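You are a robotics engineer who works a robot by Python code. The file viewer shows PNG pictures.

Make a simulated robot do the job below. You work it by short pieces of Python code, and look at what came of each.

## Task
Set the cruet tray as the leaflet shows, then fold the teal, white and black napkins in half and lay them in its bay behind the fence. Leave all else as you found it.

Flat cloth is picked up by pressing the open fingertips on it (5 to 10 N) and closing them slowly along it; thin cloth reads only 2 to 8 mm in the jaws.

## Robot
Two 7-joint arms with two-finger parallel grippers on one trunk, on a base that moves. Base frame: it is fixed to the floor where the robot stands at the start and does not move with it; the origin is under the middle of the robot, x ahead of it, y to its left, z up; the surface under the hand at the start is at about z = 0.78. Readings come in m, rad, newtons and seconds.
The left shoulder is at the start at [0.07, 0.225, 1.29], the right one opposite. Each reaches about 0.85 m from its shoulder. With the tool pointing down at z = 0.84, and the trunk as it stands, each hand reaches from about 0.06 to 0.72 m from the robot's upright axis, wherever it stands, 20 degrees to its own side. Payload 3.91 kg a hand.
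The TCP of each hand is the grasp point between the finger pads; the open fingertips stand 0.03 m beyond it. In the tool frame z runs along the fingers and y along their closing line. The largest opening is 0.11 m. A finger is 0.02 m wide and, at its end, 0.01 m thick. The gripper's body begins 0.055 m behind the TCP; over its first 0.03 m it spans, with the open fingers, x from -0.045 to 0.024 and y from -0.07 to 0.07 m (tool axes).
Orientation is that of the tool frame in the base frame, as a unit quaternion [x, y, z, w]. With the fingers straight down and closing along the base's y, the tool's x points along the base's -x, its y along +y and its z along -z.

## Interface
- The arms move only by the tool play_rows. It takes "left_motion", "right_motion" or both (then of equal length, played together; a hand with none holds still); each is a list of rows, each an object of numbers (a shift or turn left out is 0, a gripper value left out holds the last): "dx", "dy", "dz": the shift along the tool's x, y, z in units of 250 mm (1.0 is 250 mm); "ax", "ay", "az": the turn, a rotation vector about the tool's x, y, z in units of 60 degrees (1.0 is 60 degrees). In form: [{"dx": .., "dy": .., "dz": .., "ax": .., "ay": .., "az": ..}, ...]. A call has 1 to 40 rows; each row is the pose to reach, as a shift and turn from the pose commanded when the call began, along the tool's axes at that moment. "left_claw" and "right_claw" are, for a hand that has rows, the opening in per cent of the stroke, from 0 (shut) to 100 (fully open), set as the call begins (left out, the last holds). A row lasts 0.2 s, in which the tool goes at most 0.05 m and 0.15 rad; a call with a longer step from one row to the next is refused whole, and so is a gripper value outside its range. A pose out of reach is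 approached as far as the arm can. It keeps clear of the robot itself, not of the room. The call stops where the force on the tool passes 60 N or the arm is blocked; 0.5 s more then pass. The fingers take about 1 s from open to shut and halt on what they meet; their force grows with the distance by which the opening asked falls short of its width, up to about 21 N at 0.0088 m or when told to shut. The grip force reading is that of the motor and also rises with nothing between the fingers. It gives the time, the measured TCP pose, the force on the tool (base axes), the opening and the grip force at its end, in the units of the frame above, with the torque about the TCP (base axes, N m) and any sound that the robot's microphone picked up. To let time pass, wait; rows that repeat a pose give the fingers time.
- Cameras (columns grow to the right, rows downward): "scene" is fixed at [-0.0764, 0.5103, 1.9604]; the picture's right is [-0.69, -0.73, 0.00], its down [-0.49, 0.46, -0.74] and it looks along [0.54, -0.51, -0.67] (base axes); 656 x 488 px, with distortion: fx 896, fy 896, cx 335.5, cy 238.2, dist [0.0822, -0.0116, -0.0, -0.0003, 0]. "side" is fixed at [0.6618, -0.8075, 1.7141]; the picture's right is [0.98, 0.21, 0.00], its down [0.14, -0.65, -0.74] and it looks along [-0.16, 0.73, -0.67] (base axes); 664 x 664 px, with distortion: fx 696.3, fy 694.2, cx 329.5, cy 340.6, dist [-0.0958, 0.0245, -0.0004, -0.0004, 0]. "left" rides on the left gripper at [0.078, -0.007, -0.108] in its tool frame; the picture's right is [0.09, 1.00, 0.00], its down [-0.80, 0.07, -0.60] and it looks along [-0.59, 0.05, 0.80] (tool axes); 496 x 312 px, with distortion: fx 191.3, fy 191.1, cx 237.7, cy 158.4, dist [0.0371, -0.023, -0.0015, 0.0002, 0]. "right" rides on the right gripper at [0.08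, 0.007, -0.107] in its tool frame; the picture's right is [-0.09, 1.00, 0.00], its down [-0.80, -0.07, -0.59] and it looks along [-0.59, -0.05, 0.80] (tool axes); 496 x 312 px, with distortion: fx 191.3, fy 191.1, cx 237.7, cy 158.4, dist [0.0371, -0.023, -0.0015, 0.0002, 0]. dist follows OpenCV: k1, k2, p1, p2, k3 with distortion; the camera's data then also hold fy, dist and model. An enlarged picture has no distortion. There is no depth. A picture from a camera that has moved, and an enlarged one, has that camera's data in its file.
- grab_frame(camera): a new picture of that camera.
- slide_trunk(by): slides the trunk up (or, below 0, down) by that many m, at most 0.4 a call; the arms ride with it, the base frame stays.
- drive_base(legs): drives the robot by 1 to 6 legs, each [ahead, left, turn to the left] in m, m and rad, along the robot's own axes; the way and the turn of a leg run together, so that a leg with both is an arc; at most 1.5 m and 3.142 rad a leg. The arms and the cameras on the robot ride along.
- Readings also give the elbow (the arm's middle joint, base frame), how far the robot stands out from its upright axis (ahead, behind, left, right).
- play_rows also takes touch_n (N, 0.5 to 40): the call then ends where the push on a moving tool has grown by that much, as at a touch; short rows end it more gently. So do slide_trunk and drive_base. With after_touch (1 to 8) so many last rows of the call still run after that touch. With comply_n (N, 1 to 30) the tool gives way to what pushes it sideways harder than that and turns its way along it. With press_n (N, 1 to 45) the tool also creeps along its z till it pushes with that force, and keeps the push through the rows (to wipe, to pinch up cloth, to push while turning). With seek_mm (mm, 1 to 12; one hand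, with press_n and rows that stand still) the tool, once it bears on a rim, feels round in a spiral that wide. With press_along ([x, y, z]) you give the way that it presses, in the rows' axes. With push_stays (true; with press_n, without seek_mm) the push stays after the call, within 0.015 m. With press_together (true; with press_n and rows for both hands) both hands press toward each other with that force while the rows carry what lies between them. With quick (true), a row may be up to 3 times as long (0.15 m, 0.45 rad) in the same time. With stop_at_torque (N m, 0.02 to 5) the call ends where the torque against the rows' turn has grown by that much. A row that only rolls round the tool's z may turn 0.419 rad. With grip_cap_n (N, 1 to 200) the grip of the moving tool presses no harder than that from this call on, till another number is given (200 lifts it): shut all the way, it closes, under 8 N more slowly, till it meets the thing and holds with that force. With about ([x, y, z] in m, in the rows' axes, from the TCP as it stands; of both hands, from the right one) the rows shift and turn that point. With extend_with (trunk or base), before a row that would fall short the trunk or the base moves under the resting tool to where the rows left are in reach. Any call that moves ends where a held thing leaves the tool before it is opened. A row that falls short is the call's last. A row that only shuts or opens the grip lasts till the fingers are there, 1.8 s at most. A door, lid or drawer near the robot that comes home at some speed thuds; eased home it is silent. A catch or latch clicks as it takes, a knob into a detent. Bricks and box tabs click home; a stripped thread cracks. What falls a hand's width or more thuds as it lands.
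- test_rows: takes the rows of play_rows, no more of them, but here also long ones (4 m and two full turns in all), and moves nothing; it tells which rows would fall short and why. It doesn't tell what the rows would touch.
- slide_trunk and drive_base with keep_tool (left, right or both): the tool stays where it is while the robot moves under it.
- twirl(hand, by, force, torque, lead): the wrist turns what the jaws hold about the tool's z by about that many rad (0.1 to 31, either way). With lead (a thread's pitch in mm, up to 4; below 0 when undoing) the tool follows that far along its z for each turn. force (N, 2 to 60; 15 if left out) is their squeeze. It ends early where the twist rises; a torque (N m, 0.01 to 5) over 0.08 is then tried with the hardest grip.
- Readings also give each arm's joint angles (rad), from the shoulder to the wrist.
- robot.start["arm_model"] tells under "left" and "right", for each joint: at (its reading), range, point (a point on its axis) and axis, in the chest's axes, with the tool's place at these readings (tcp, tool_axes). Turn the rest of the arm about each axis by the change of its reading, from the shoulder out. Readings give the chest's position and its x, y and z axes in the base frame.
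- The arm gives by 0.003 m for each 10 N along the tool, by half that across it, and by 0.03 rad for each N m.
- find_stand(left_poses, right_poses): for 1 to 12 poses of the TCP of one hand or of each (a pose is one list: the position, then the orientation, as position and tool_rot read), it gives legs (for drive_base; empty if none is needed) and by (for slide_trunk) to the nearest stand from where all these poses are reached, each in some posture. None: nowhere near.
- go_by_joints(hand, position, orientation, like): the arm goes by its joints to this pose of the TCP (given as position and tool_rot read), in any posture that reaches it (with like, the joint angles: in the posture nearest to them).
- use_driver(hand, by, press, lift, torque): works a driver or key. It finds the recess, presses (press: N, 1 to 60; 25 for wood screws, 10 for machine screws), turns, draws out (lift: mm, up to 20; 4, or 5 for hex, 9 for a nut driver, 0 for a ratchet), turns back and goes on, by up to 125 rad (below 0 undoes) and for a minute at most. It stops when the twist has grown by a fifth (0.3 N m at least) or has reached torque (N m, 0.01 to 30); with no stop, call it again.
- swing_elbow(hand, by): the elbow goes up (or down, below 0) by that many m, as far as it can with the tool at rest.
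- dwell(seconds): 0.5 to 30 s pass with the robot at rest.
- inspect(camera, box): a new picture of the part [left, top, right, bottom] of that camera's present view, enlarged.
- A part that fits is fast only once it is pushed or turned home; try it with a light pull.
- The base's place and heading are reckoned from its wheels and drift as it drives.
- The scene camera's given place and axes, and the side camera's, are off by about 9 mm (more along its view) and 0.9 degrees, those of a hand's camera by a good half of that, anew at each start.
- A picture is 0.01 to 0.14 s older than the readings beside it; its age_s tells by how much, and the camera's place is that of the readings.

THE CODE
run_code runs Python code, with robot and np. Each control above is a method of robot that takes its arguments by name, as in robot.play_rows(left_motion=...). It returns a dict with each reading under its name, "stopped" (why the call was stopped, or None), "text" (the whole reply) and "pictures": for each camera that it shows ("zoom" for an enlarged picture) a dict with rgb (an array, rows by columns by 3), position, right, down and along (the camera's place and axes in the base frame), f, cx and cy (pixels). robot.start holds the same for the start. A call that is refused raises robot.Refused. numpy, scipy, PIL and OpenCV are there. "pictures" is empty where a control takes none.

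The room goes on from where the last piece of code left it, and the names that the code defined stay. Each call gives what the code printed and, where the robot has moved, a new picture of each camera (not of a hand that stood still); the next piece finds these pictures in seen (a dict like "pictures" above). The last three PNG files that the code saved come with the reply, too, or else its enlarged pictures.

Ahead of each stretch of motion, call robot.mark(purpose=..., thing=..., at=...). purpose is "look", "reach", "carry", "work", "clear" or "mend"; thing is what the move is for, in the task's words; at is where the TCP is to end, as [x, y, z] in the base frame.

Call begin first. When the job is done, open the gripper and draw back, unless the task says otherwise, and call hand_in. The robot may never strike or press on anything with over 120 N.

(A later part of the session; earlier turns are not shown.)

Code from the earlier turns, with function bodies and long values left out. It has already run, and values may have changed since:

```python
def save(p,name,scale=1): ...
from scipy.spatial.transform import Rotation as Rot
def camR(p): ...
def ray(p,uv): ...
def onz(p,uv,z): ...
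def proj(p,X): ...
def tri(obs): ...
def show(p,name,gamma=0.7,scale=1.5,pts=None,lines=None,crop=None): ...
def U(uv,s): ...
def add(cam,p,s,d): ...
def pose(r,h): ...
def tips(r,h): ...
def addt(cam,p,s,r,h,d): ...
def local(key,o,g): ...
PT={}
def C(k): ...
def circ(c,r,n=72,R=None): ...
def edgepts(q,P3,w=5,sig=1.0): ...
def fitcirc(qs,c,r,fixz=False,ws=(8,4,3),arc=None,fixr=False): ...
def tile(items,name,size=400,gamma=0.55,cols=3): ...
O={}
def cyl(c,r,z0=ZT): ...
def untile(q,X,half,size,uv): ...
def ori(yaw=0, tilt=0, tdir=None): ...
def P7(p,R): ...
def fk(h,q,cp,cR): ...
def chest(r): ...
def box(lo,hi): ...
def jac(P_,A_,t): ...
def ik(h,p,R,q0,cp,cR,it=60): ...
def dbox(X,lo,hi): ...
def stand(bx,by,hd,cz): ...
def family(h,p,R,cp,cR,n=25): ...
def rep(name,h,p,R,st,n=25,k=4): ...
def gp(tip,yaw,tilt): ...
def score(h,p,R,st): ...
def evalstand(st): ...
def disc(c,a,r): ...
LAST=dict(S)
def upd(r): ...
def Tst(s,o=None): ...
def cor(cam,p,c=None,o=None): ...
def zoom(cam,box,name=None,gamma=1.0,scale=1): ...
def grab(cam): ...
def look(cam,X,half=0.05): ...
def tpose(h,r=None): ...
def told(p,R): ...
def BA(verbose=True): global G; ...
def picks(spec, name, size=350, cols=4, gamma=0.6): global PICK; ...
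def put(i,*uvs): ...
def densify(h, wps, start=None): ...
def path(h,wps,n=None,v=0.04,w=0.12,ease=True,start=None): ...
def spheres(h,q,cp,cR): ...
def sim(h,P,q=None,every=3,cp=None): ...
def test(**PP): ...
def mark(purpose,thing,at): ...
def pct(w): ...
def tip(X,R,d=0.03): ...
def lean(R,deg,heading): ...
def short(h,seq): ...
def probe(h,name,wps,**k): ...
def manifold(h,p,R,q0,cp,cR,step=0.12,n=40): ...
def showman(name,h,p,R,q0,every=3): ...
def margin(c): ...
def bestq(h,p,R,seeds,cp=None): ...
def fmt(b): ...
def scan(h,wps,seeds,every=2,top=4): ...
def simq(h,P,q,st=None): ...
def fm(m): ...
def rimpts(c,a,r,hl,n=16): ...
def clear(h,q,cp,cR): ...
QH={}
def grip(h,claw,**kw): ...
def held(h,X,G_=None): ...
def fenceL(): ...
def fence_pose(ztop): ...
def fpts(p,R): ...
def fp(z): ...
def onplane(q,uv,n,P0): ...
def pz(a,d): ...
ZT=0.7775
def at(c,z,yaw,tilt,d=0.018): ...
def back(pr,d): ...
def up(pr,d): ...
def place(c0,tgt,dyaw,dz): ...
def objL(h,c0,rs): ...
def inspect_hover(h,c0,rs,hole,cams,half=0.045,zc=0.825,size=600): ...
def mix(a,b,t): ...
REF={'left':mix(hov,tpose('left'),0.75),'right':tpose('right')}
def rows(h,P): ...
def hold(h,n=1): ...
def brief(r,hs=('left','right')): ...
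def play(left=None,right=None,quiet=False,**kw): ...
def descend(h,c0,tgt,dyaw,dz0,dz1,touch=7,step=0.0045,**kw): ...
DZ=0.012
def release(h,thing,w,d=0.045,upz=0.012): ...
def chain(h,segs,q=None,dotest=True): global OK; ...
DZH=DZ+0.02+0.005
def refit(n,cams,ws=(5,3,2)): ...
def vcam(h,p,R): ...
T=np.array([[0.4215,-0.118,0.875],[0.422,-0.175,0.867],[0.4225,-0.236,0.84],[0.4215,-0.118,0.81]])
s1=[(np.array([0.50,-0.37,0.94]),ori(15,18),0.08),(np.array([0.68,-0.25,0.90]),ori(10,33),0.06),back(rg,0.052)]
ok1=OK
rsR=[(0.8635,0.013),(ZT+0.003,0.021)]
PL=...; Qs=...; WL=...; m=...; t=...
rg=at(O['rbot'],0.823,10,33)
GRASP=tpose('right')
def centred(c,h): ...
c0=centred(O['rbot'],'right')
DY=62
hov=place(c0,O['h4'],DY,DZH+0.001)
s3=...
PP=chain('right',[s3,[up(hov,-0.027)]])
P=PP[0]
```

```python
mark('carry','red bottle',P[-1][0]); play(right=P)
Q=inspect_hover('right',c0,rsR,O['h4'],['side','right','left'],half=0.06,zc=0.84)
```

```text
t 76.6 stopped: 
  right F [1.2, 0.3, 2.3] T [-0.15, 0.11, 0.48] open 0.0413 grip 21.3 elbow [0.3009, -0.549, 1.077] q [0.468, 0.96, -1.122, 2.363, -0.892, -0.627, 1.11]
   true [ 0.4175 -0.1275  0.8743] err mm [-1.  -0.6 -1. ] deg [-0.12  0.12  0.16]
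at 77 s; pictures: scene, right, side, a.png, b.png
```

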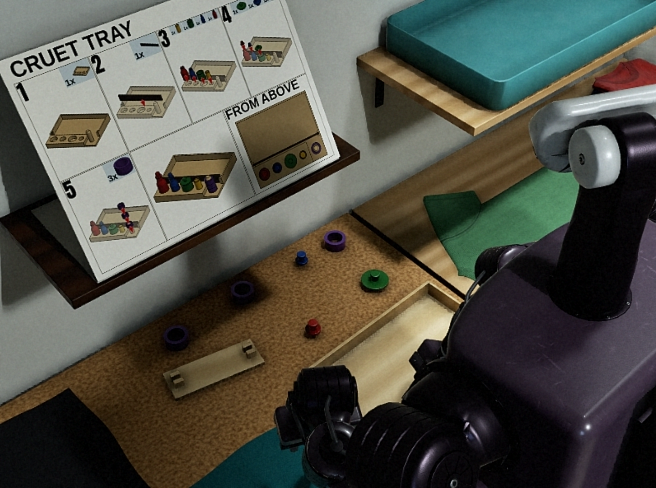

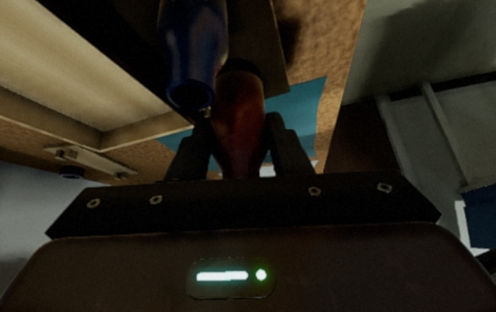

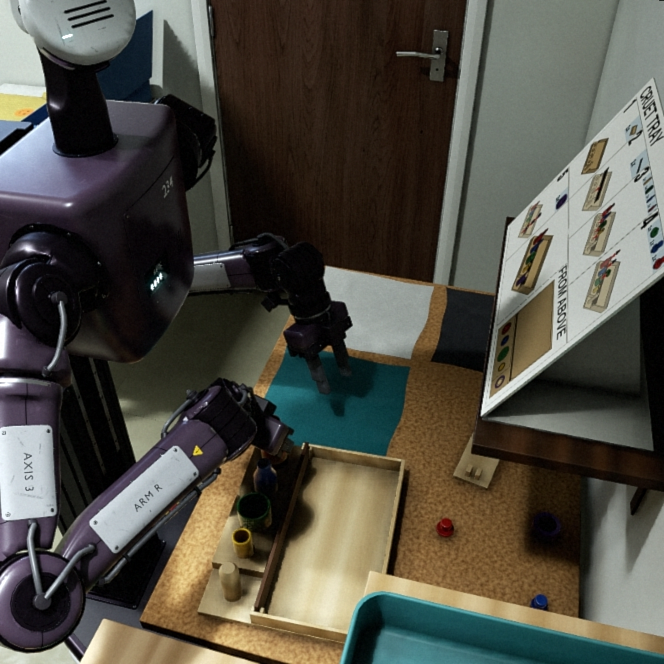

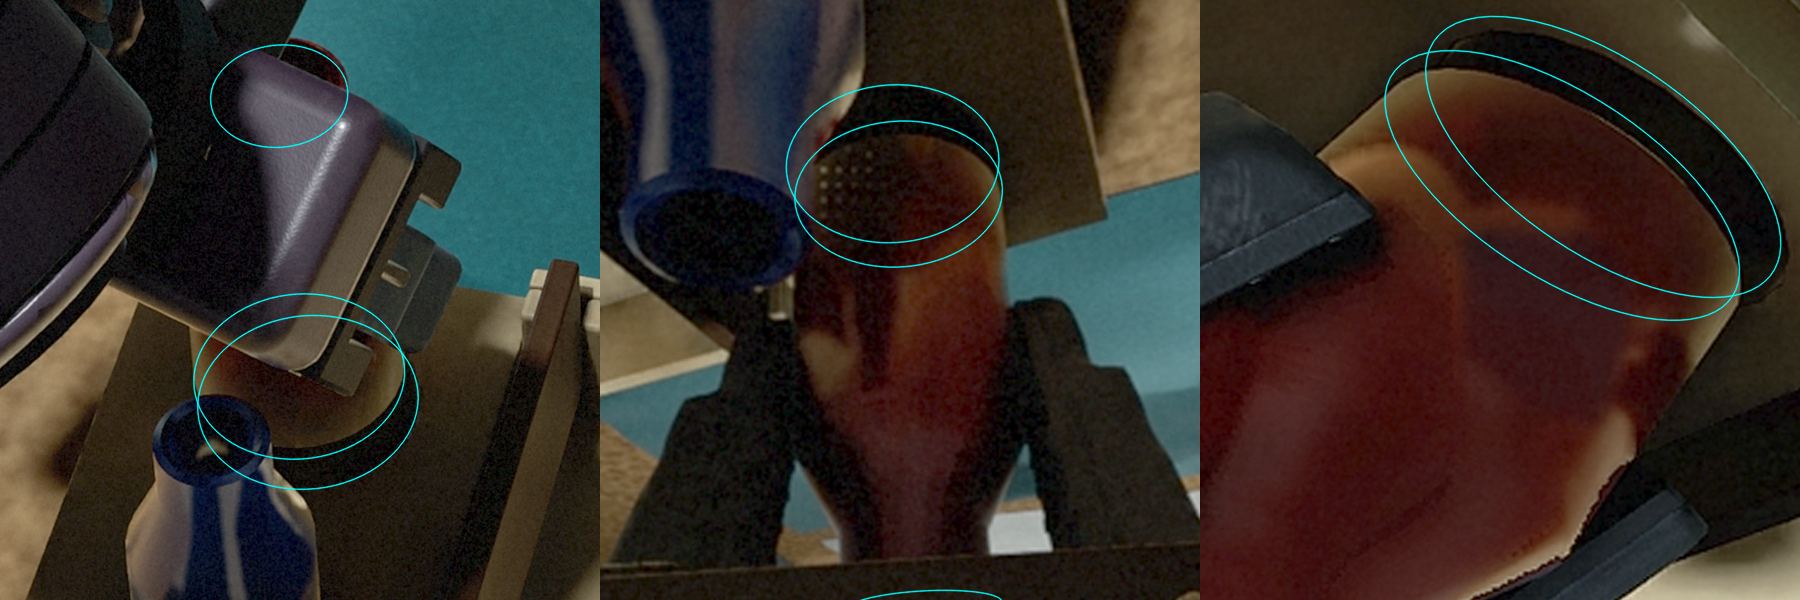

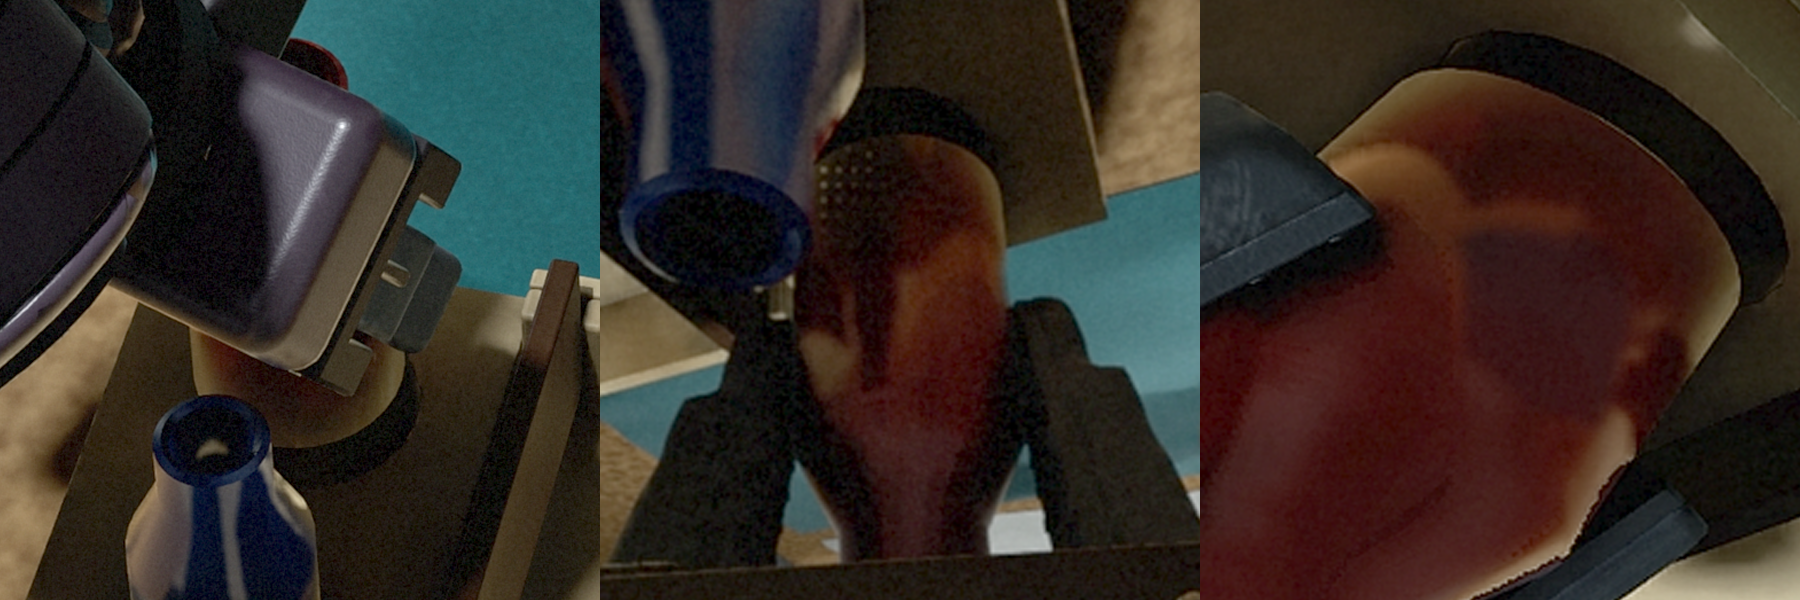

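```python
REF['right']=mix(hov,tpose('right'),0.85)
def adj(c0,dyaw,dx,dy):  # the held thing truly sits (dx,dy) off the model, in table axes at the placing
    return c0+Rot.from_euler('z',-dyaw,degrees=True).apply([dx,dy,0])
c0=adj(c0,DY,-0.0002,0.0009)
mark('carry','red bottle',place(c0,O['h4'],DY,DZ)[0])
descend('right',c0,O['h4'],DY,DZH,DZ-0.0012); print('want',DZ)
Q=inspect_hover('right',c0,rsR,O['h4'],['side','right','left'],half=0.06,zc=0.83,size=400)
```

```text
t 78.6 stopped: 
  right F [1.2, -0.8, 1.2] T [-0.03, -0.01, 0.43] open 0.0413 grip 21.0 elbow [0.293, -0.548, 1.072] q [0.419, 0.955, -1.152, 2.297, -0.787, -0.627, 0.986]
   true [ 0.4196 -0.1274  0.849 ] err mm [0.9 0.4 0.9] deg [-0.12  0.12  0.16]
   dz now 0.0117
want 0.012
at 79 s; pictures: scene, right, side, a.png, b.png
```

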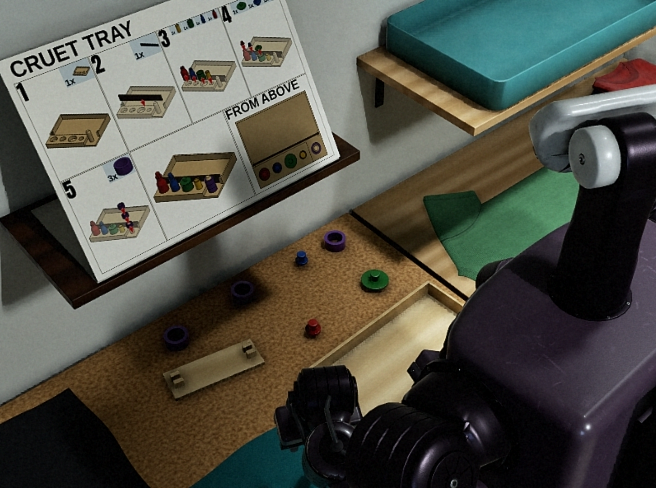

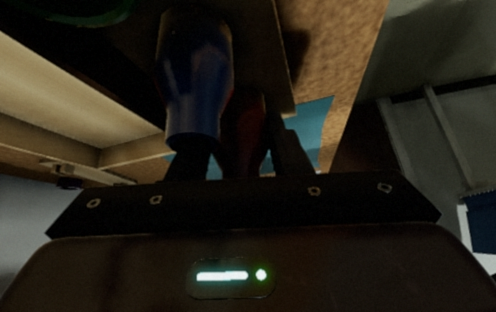

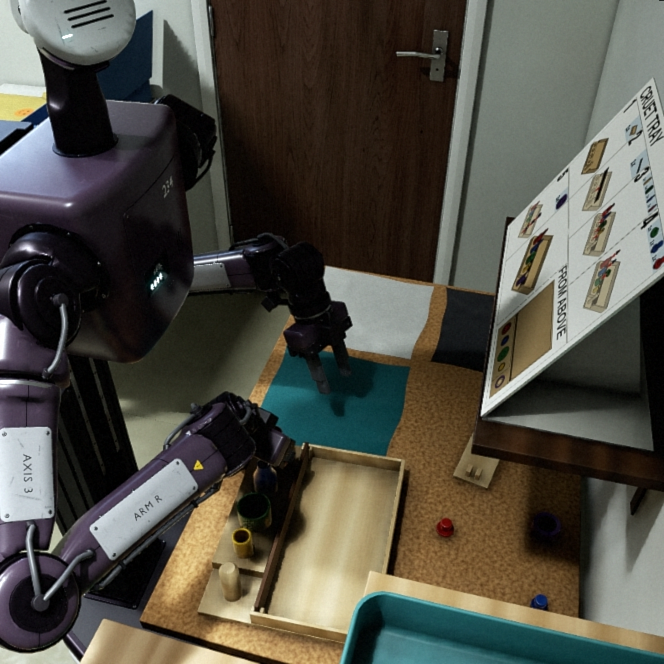

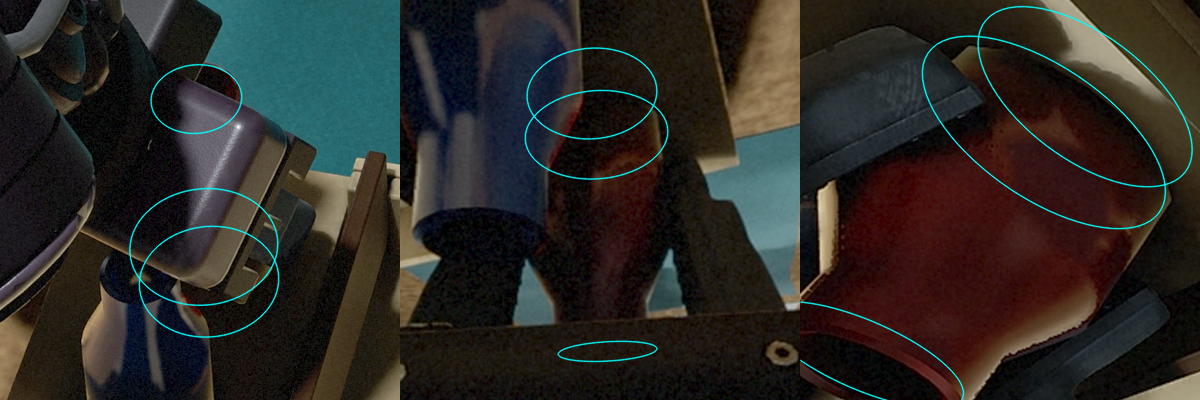

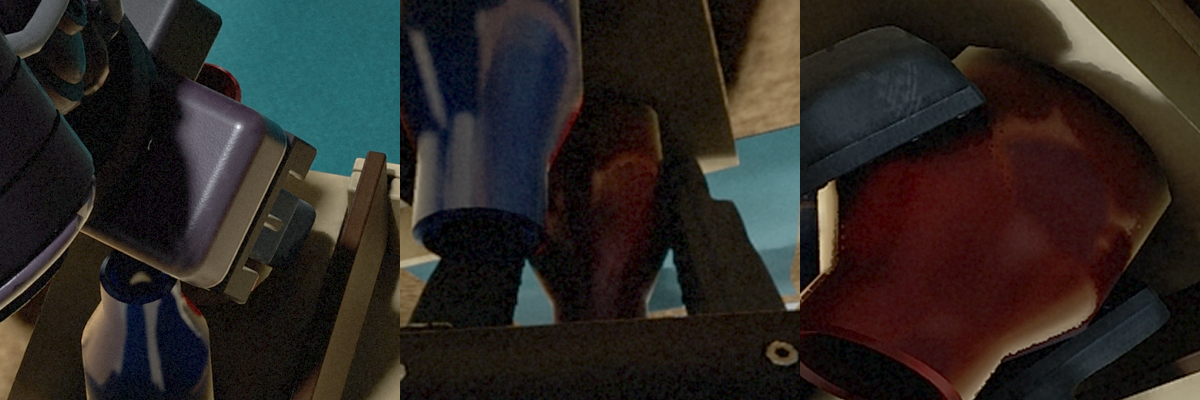

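```python
O['lid']=np.r_[PT['lid'],0.0088]
pr=REF['right']; e=up(back(pr,0.012),0.058)
lg=at(O['lid'],0.7955,12,24,d=0.03)
s0=[(*up(pr,0.04),0.01,0.7),(*e,0.02),(np.array([0.50,-0.20,0.935]),ori(50,28),0.06),(np.array([0.64,-0.34,0.89]),ori(15,24),0.05),back(lg,0.035)]
s3=[(*up(lg,0.04),0.02),(*at([0.58,-0.28],0.875,35,24,0.03),0.06),at(O['h2'],0.875,65,24,0.03),at(O['h2'],0.85,65,24,0.03)]
PP=chain('right',[s0,[lg],s3])
if OK:
    mark('clear','red bottle',e[0]); grip('right',pct(0.050),quiet=True)
    P=path('right',s0); mark('reach','green lid',P[-1][0]); play(right=P)
    X=O['lid'][:3]-[0,0,0.012]; q=look('right',X,0.05); QH['lid']=q
    L=[circ(O['lid'][:3],0.0088),circ([*O['lid'][:2],0.7905],0.026)]
    tile([(q,X,0.04,L),(q,X,0.04,[]),(look('scene',X,0.05),X,0.04,L)],'a.png',size=600,gamma=0.5)
```

```text
14 {'sh2': (0.011, 13), 'jl': (0.063, 2)} [ 0.75  0.91 -0.92  1.61 -1.07 -0.55  1.66]
3 {'sh2': (0.014, 0), 'jl': (0.432, 0)} [ 0.74  0.85 -0.96  1.49 -0.97 -0.55  1.57]
12 {'sh2': (0.011, 1), 'jl': (0.03, 10)} [-0.05  1.22 -0.47  2.44 -1.05 -0.48  1.12]
every 1 : every row is in reach
t 82.7 stopped: 
  right F [-1.5, 0.9, 2.6] T [-0.13, -0.08, -0.09] open 0.0504 grip 0.0 elbow [0.351, -0.542, 1.105] q [0.75, 0.915, -0.918, 1.63, -1.079, -0.564, 1.67]
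   true [ 0.6943 -0.349   0.8554] err mm [ 0.5 -0.2  0.5] deg [-0.27  0.06  0.15]
at 83 s; pictures: scene, right, side, a.png
```

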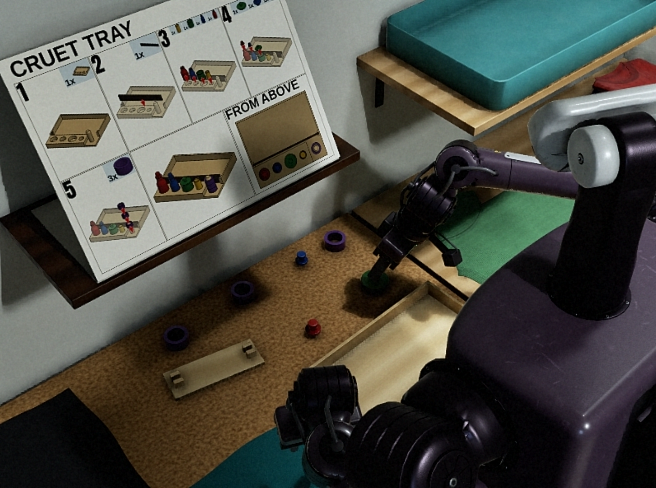

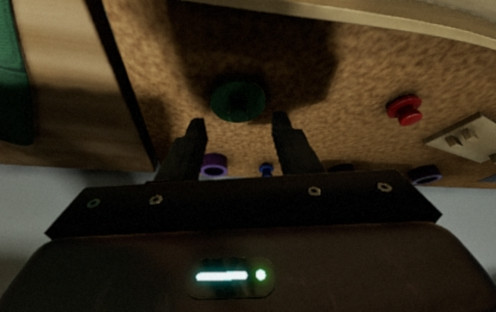

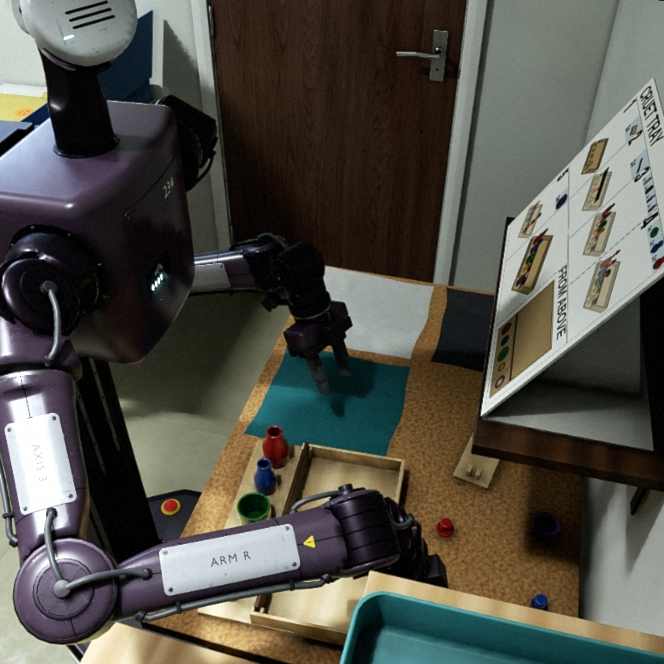

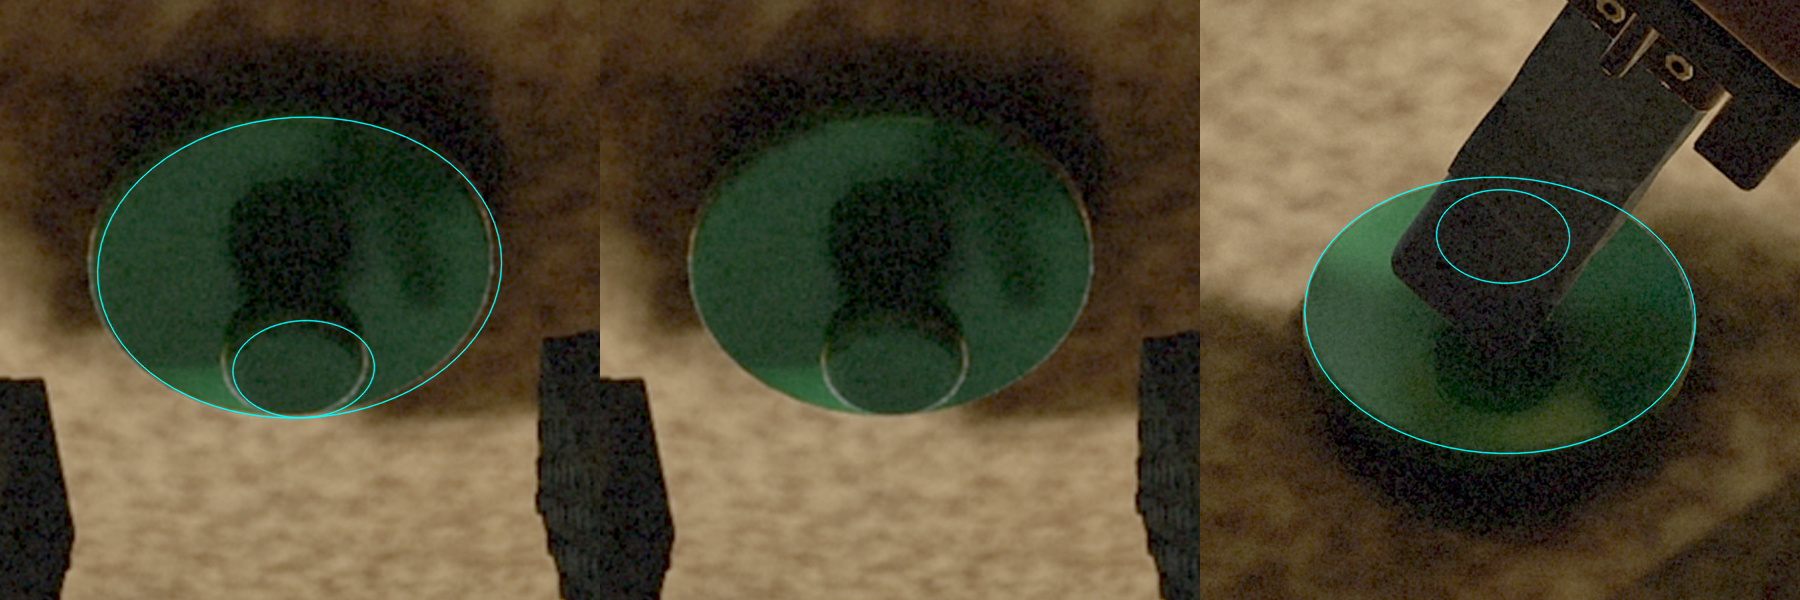

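```python
O['lid'][1]-=0.001; O['lid'][0]+=0.0002
lg=at(O['lid'],0.7962,12,24,d=0.03)
P=path('right',[lg],v=0.014); mark('reach','green lid',P[-1][0]); play(right=P,right_claw=pct(0.034))
grip('right',0); GRASP=tpose('right')
c0=centred(O['lid'],'right')
# where the vessels really stand now
for n,hn,z,r in (('G','h2',0.8289+DZ,0.025),('B','h3',0.8536+DZ,0.011),('R','h4',0.8635+DZ,0.013)):
    O[n]=np.r_[O[hn][:2],z,r]
it=[]
for n in 'GBR':
    q=look('side',O[n][:3],0.04); x=fitcirc([q],O[n][:3],O[n][3],fixz=True,ws=(7,4,2)); print(n,x,((x-O[n])*1000).round(1)); it.append((q,x[:3],0.03,[circ(x[:3],x[3])])); O[n]=x
tile(it,'a.png',size=450)
```

```text
t 84.0 stopped: 
  right F [0.4, -3.2, 2.1] T [0.48, -0.13, 0.27] open 0.0343 grip 0.1 elbow [0.358, -0.529, 1.093] q [0.738, 0.853, -0.951, 1.517, -0.984, -0.564, 1.576]
   true [ 0.7083 -0.3462  0.8238] err mm [0.3 0.7 0.2] deg [-0.16  0.08  0.17]
t 84.7 stopped: 
  right F [-0.1, -2.6, 2.7] T [0.43, -0.12, 0.25] open 0.0164 grip 20.4 elbow [0.357, -0.531, 1.093] q [0.733, 0.859, -0.949, 1.522, -0.974, -0.557, 1.571]
   true [ 0.7084 -0.3466  0.8239] err mm [ 0.2 -0.1  0.2] deg [ 0.22 -0.3   0.01]
off-centre mm -0.23
G [ 0.4223 -0.2362  0.8409  0.025 ] [-0.1 -0.1  0.  -0. ]
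B [ 0.4217 -0.1745  0.8656  0.011 ] [-0.5  0.6 -0.  -0. ]
R [ 0.4226 -0.1168  0.8755  0.013 ] [ 1.1  1.2  0.  -0. ]
at 85 s; pictures: scene, right, side, a.png
```

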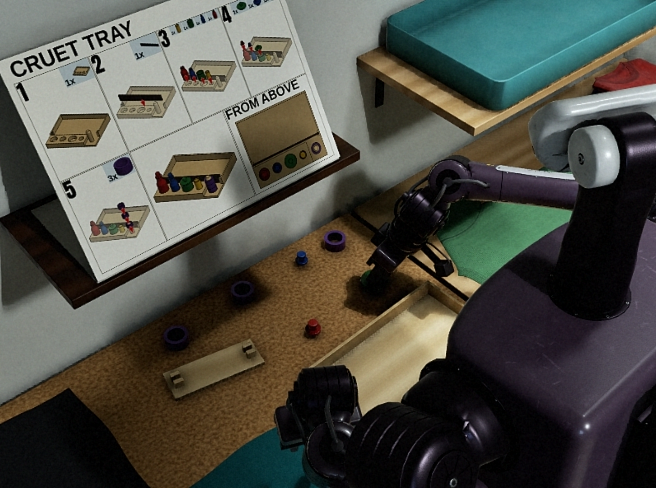

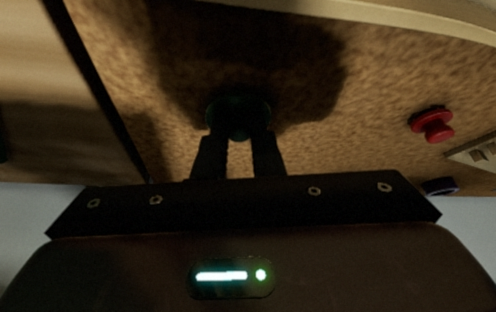

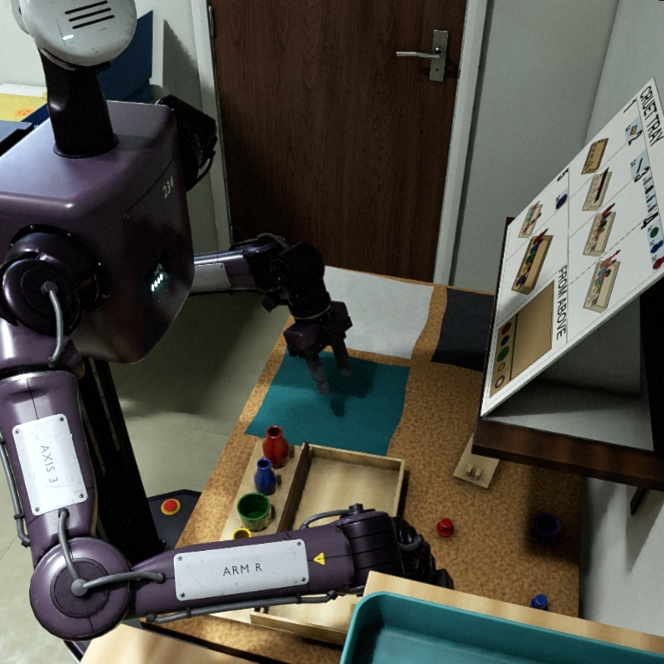

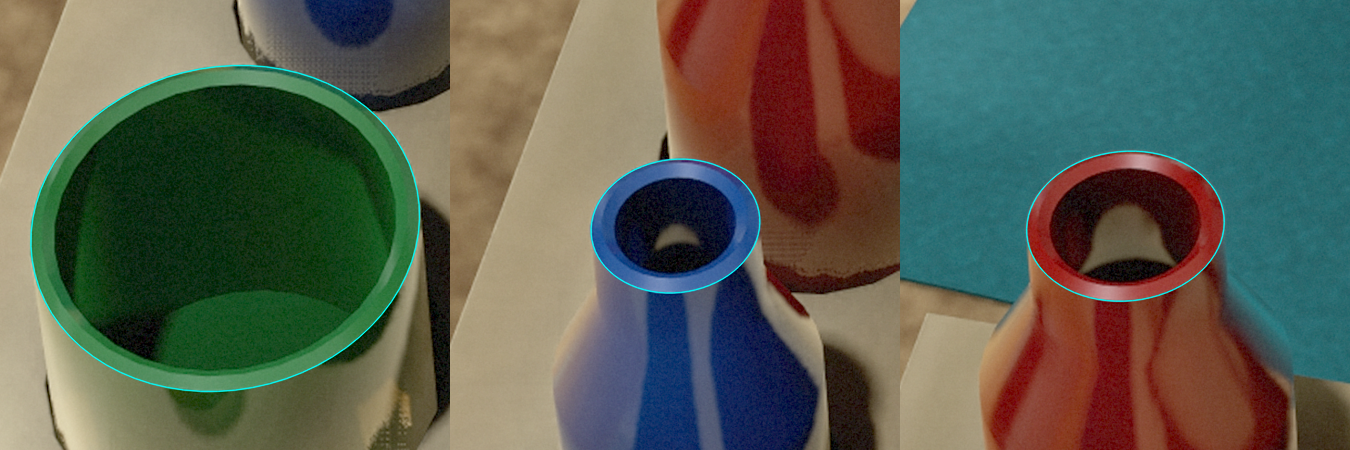

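```python
DY=56; dzh=O['G'][2]+0.0045-ZT; hov=place(c0,O['G'],DY,dzh)
s3=[(*place(c0,[c0[0],c0[1]+0.004],0,0.03),0.015,0.6),(*place(c0,[0.675,-0.315],5,0.065),0.03),(*place(c0,[0.52,-0.24],38,0.085),0.06),(*up(hov,0.015),0.015),(*hov,0,0.6)]
PP=chain('right',[s3,[up(hov,-0.013)]]); P=PP[0]
rsL=[(0.805,0.0088),(0.790,0.026),(ZT,0.021)]
if OK:
    mark('carry','green lid',P[-1][0]); play(right=P)
    Q=inspect_hover('right',c0,rsL,O['G'],['side','right'],half=0.04,zc=0.85,size=700)
```

```text
13 {'sh2': (0.011, 1), 'jl': (0.03, 11)} [-0.14  1.11 -0.27  2.46 -1.24 -0.45  1.11]
2 {'jl': (0.067, 0)} [-0.17  1.1  -0.29  2.43 -1.2  -0.48  1.05]
every 1 : every row is in reach
t 88.3 stopped: 
  right F [0.3, -0.3, 1.4] T [-0.05, -0.01, 0.31] open 0.0164 grip 20.9 elbow [0.254, -0.604, 1.177] q [0.476, 1.367, -0.991, 2.487, -0.948, -0.393, 1.196]
   true [ 0.4182 -0.2463  0.8926] err mm [0.2 0.8 0.8] deg [ 0.    0.12 -0.03]
at 88 s; pictures: scene, right, side, a.png, b.png
```

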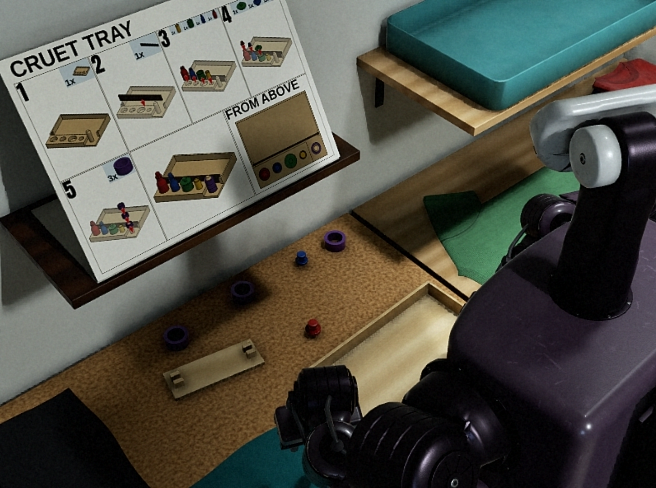

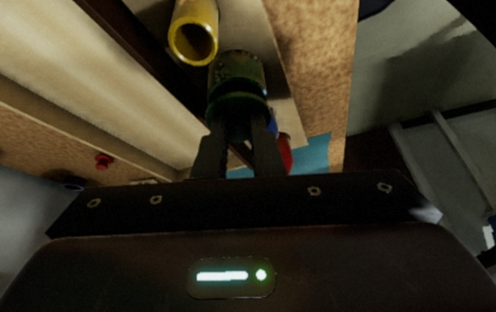

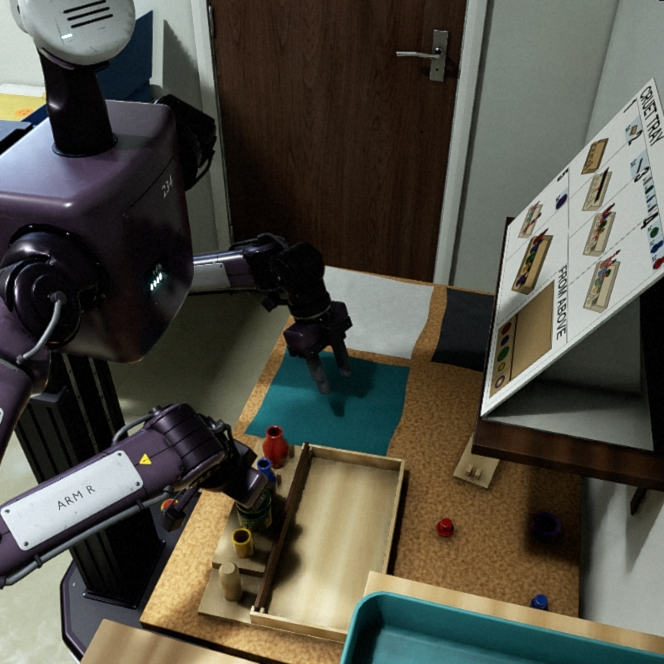

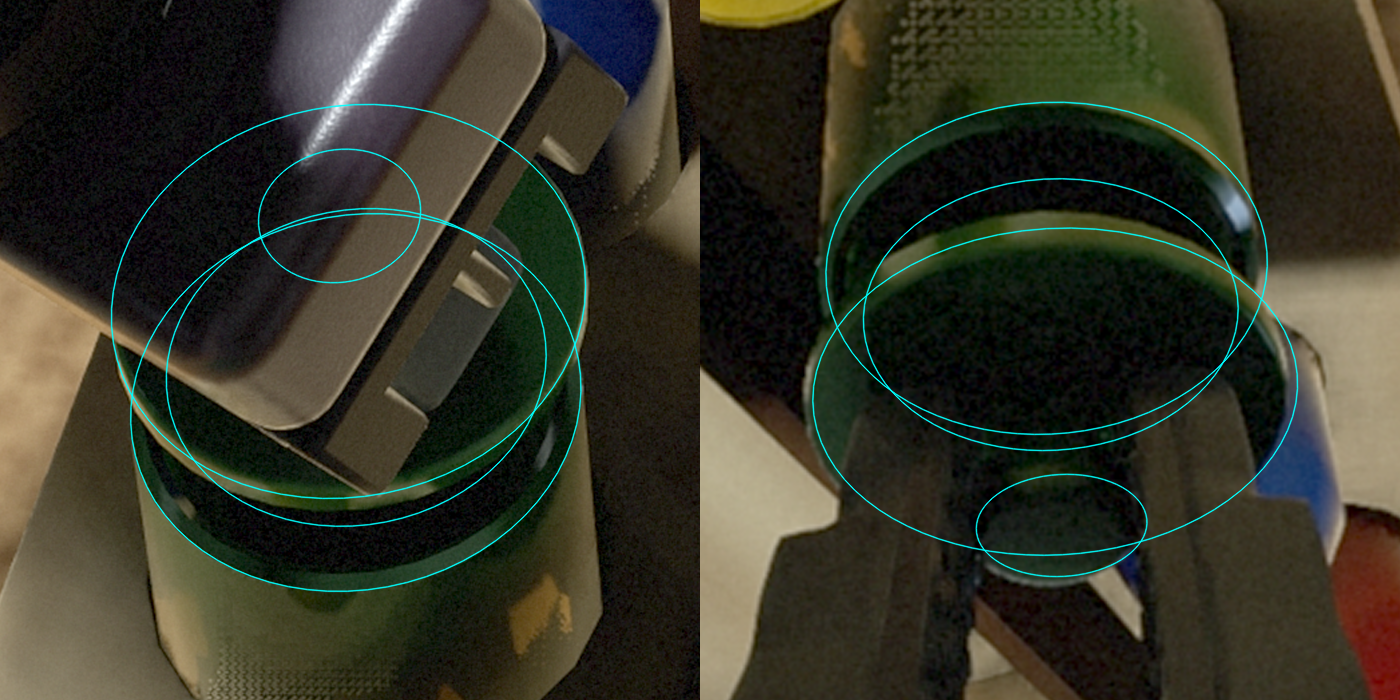

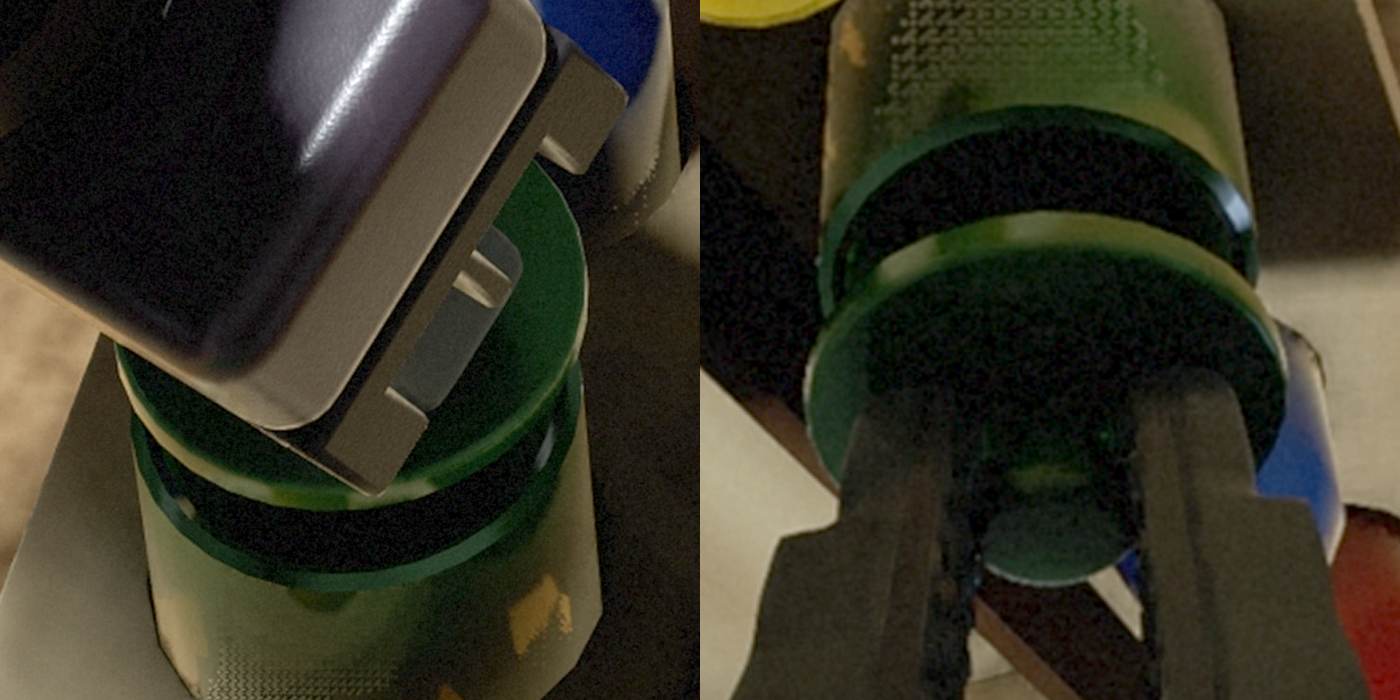

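```python
REF['right']=mix(hov,tpose('right'),0.7)
c0=adj(c0,DY,0.0002,0.0004)
mark('carry','green lid',place(c0,O['G'],DY,0.054)[0])
descend('right',c0,O['G'],DY,dzh,0.0515,step=0.003)
Q=inspect_hover('right',c0,rsL[:2],O['G'],['side','right'],half=0.04,zc=0.845,size=600)
```

```text
t 90.0 stopped: 
  right F [0.3, -3.0, 7.0] T [0.15, -0.11, 0.36] open 0.0164 grip 21.1 elbow [0.252, -0.604, 1.173] q [0.438, 1.356, -1.018, 2.452, -0.89, -0.419, 1.131]
   true [ 0.4178 -0.2469  0.8775] err mm [0.1 0.6 2.1] deg [ 0.15 -0.05 -0.15]
   dz now 0.0536
at 90 s; pictures: scene, right, side, a.png, b.png
```

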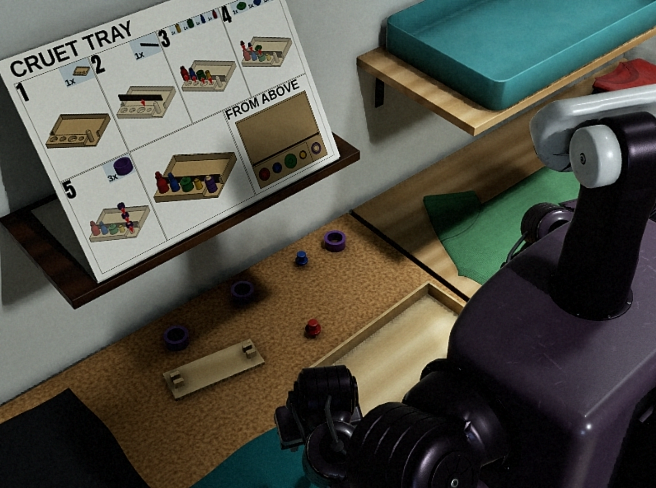

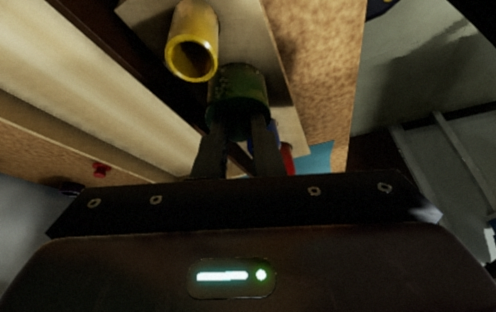

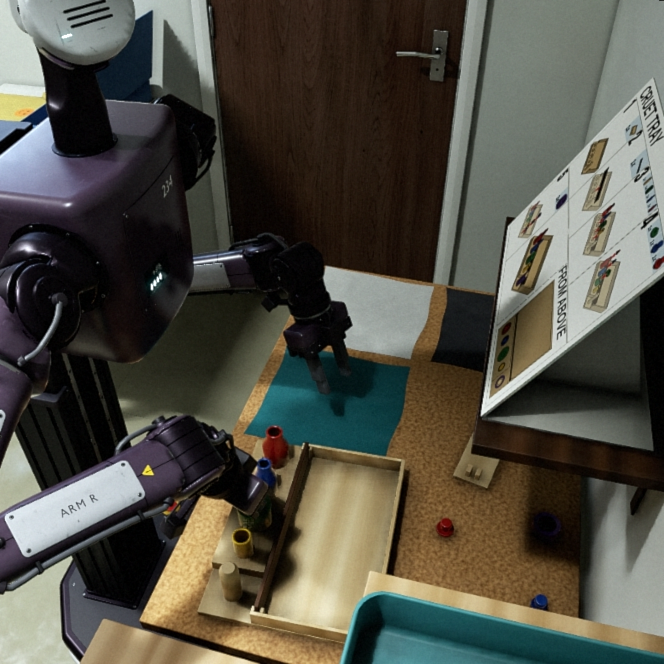

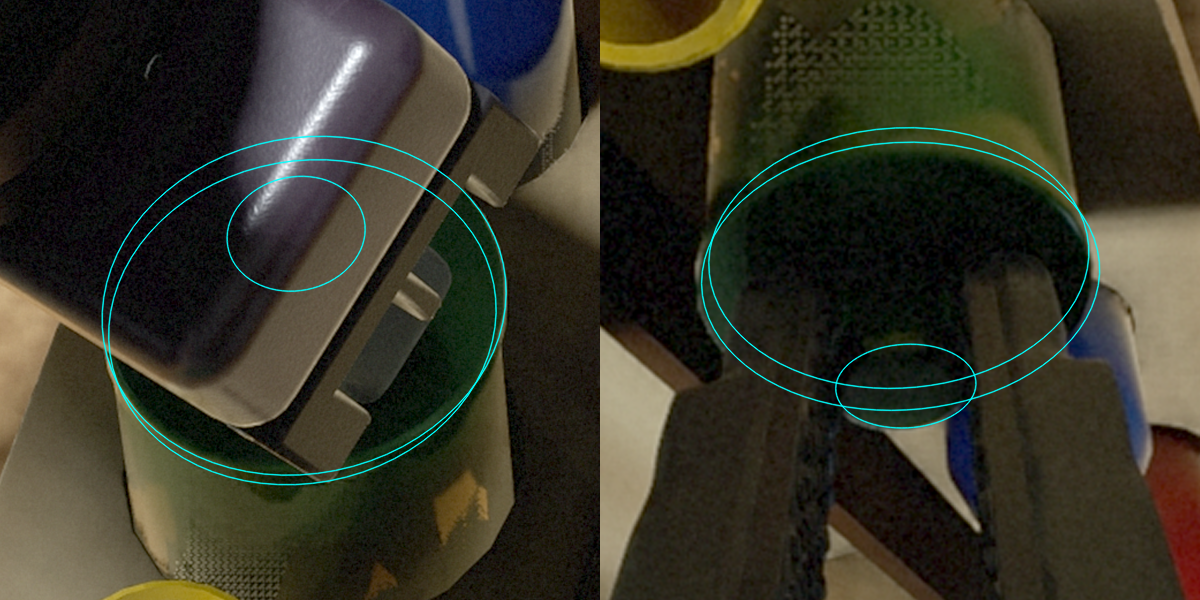

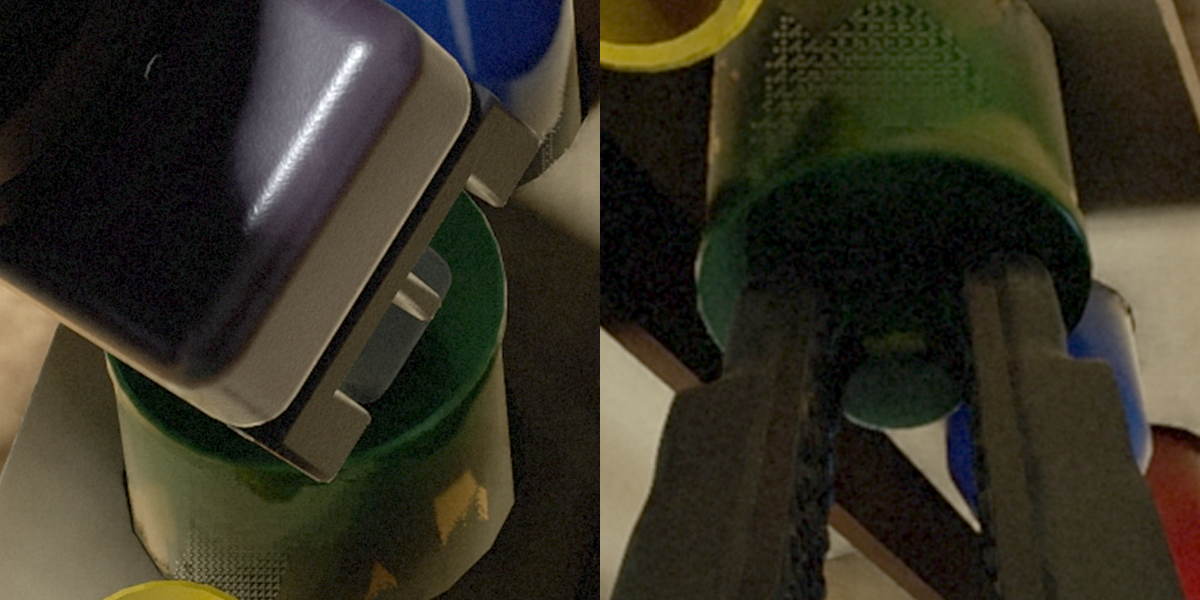

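```python
pr=REF['right']; e=(pr[0]+[0.008,-0.005,0.03],pr[1])
for hp,tl in ((0,32),(10,32),(-10,32),(0,38),(-10,38),(-20,35)):
    bsg=at(O['bstop'],0.7975,hp,tl,d=0.03)
    s0=[(*e,0.015,0.7),(np.array([0.54,-0.24,0.905]),ori(40,28),0.06),(np.array([0.72,-0.265,0.865]),ori(hp,tl),0.05),back(bsg,0.035)]
    s3=[(*up(bsg,0.03),0.02),(*at([0.70,-0.23],0.85,hp+10,tl,0.03),0.06),(*at([0.53,-0.18],0.90,45,tl,0.03),0.06),at(O['B'],0.895,70,tl,0.03),at(O['B'],0.875,70,tl,0.03)]
    print('--',hp,tl); PP=chain('right',[s0,[bsg],s3])
```

```text
-- 0 32
15 {'sh1': (0.005, 14), 'jl': (0.045, 1)} [ 0.92  0.51 -0.99  1.15 -0.82 -0.72  1.59]
3 {'sh1': (0.009, 0), 'jl': (0.683, 0)} [ 0.94  0.44 -1.04  0.97 -0.71 -0.65  1.49]
16 {'sh1': (0.007, 1), 'jl': (0.03, 14)} [-0.2   0.77 -0.22  2.45 -1.37 -0.58  1.  ]
every 1 : every row is in reach
-- 10 32
14 {'sh1': (0.02, 13), 'jl': (0.045, 1)} [ 0.92  0.55 -0.98  1.14 -0.83 -0.6   1.41]
3 {'sh1': (0.024, 0), 'jl': (0.668, 0)} [ 0.94  0.46 -1.02  0.96 -0.74 -0.54  1.32]
15 {'sh1': (0.014, 1), 'jl': (0.03, 13), 'err': (0.029, 13)} [-0.19  0.77 -0.22  2.45 -1.37 -0.58  1.  ]
every 1 : every row is in reach
-- -10 32
17 {'sh1': (0.004, 16), 'jl': (0.043, 1)} [ 0.94  0.46 -1.02  1.12 -0.83 -0.84  1.76]
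3 {'sh1': (0.003, 0), 'jl': (0.676, 0)} [ 0.96  0.39 -1.07  0.95 -0.71 -0.76  1.67]
17 {'sh1': (-0.002, 0), 'jl': (0.03, 15), 'err': (0.029, 15)} [-0.19  0.77 -0.22  2.45 -1.37 -0.58  1.  ]
every 1 : every row is in reach
-- 0 38
15 {'jl': (0.045, 1)} [ 0.83  0.57 -1.    1.27 -0.63 -0.75  1.51]
3 {'jl': (0.865, 0)} [ 0.86  0.49 -1.05  1.09 -0.54 -0.67  1.43]
16 {'jl': (0.03, 14)} [-0.41  0.68 -0.03  2.44 -1.3  -0.51  0.76]
every 1 : every row is in reach
-- -10 38
17 {'jl': (0.043, 1)} [ 0.86  0.52 -1.04  1.24 -0.63 -0.88  1.68]
3 {'jl': (0.851, 2)} [ 0.89  0.45 -1.1   1.07 -0.53 -0.79  1.61]
17 {'sh1': (0.029, 0), 'jl': (0.03, 15)} [-0.41  0.66 -0.02  2.44 -1.31 -0.52  0.76]
every 1 : every row is in reach
-- -20 35
18 {'sh1': (0.012, 17), 'jl': (0.044, 1)} [ 0.94  0.42 -1.06  1.12 -0.78 -0.97  1.92]
3 {'sh1': (0.013, 0), 'jl': (0.731, 0)} [ 0.97  0.36 -1.13  0.95 -0.66 -0.87  1.84]
18 {'sh1': (0.007, 0), 'jl': (0.03, 16)} [-0.32  0.68 -0.09  2.44 -1.37 -0.57  0.87]
every 1 : every row is in reach
at 90 s; pictures: scene, side
```

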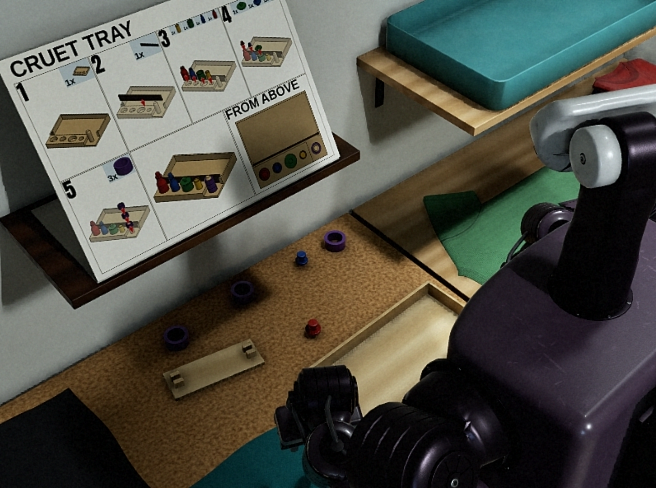

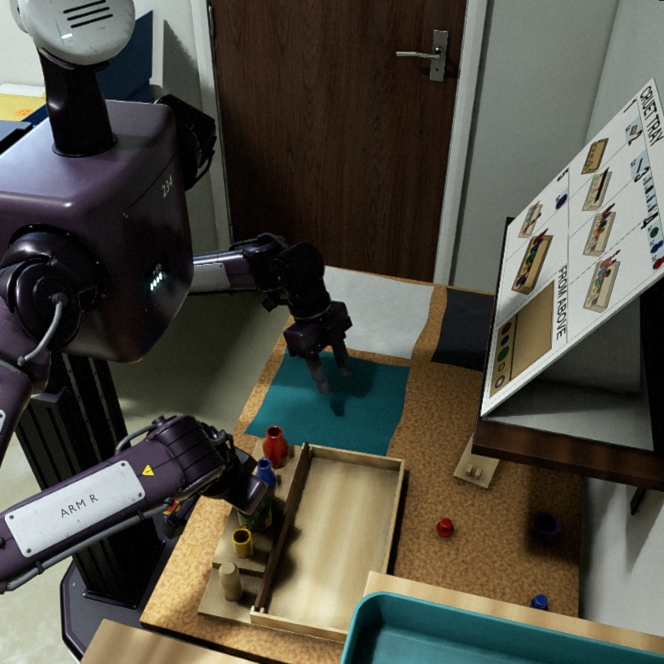

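```python
hp,tl=8,36
bsg=at(O['bstop'],0.7985,hp,tl,d=0.03)
s0=[(*e,0.015,0.7),(np.array([0.54,-0.24,0.905]),ori(40,30),0.06),(np.array([0.72,-0.28,0.868]),ori(hp,tl),0.05),back(bsg,0.035)]
PP=chain('right',[s0,[bsg]])
if OK:
    mark('clear','green lid',e[0]); grip('right',pct(0.034),quiet=True)
    P=path('right',s0); mark('reach','blue stopper',P[-1][0]); play(right=P)
    X=O['bstop'][:3]-[0,0,0.012]; q=look('right',X,0.035)
    L=[circ(O['bstop'][:3],0.008),circ([*O['bstop'][:2],0.7915],0.0115),circ([*O['bstop'][:2],ZT],0.007)]
    Xg=O['G'][:3]
    tile([(q,X,0.025,L),(q,X,0.025,[]),(look('side',Xg,0.05),Xg,0.04,[circ(Xg+[0,0,0.004],0.026)])],'a.png',size=600,gamma=0.5)
```

```text
14 {'jl': (0.044, 1)} [ 0.85  0.59 -0.97  1.23 -0.72 -0.63  1.41]
3 {'jl': (0.779, 0)} [ 0.88  0.5  -1.01  1.05 -0.63 -0.57  1.32]
every 1 : every row is in reach
t 94.6 stopped: 
  right F [-0.5, -0.3, 0.1] T [0.22, -0.33, -0.09] open 0.0343 grip 0.0 elbow [0.409, -0.469, 1.079] q [0.848, 0.597, -0.974, 1.257, -0.719, -0.642, 1.417]
   true [ 0.8152 -0.2843  0.8507] err mm [ 0.3  0.2 -0.4] deg [-0.05  0.03  0.19]
at 95 s; pictures: scene, right, side, a.png
```

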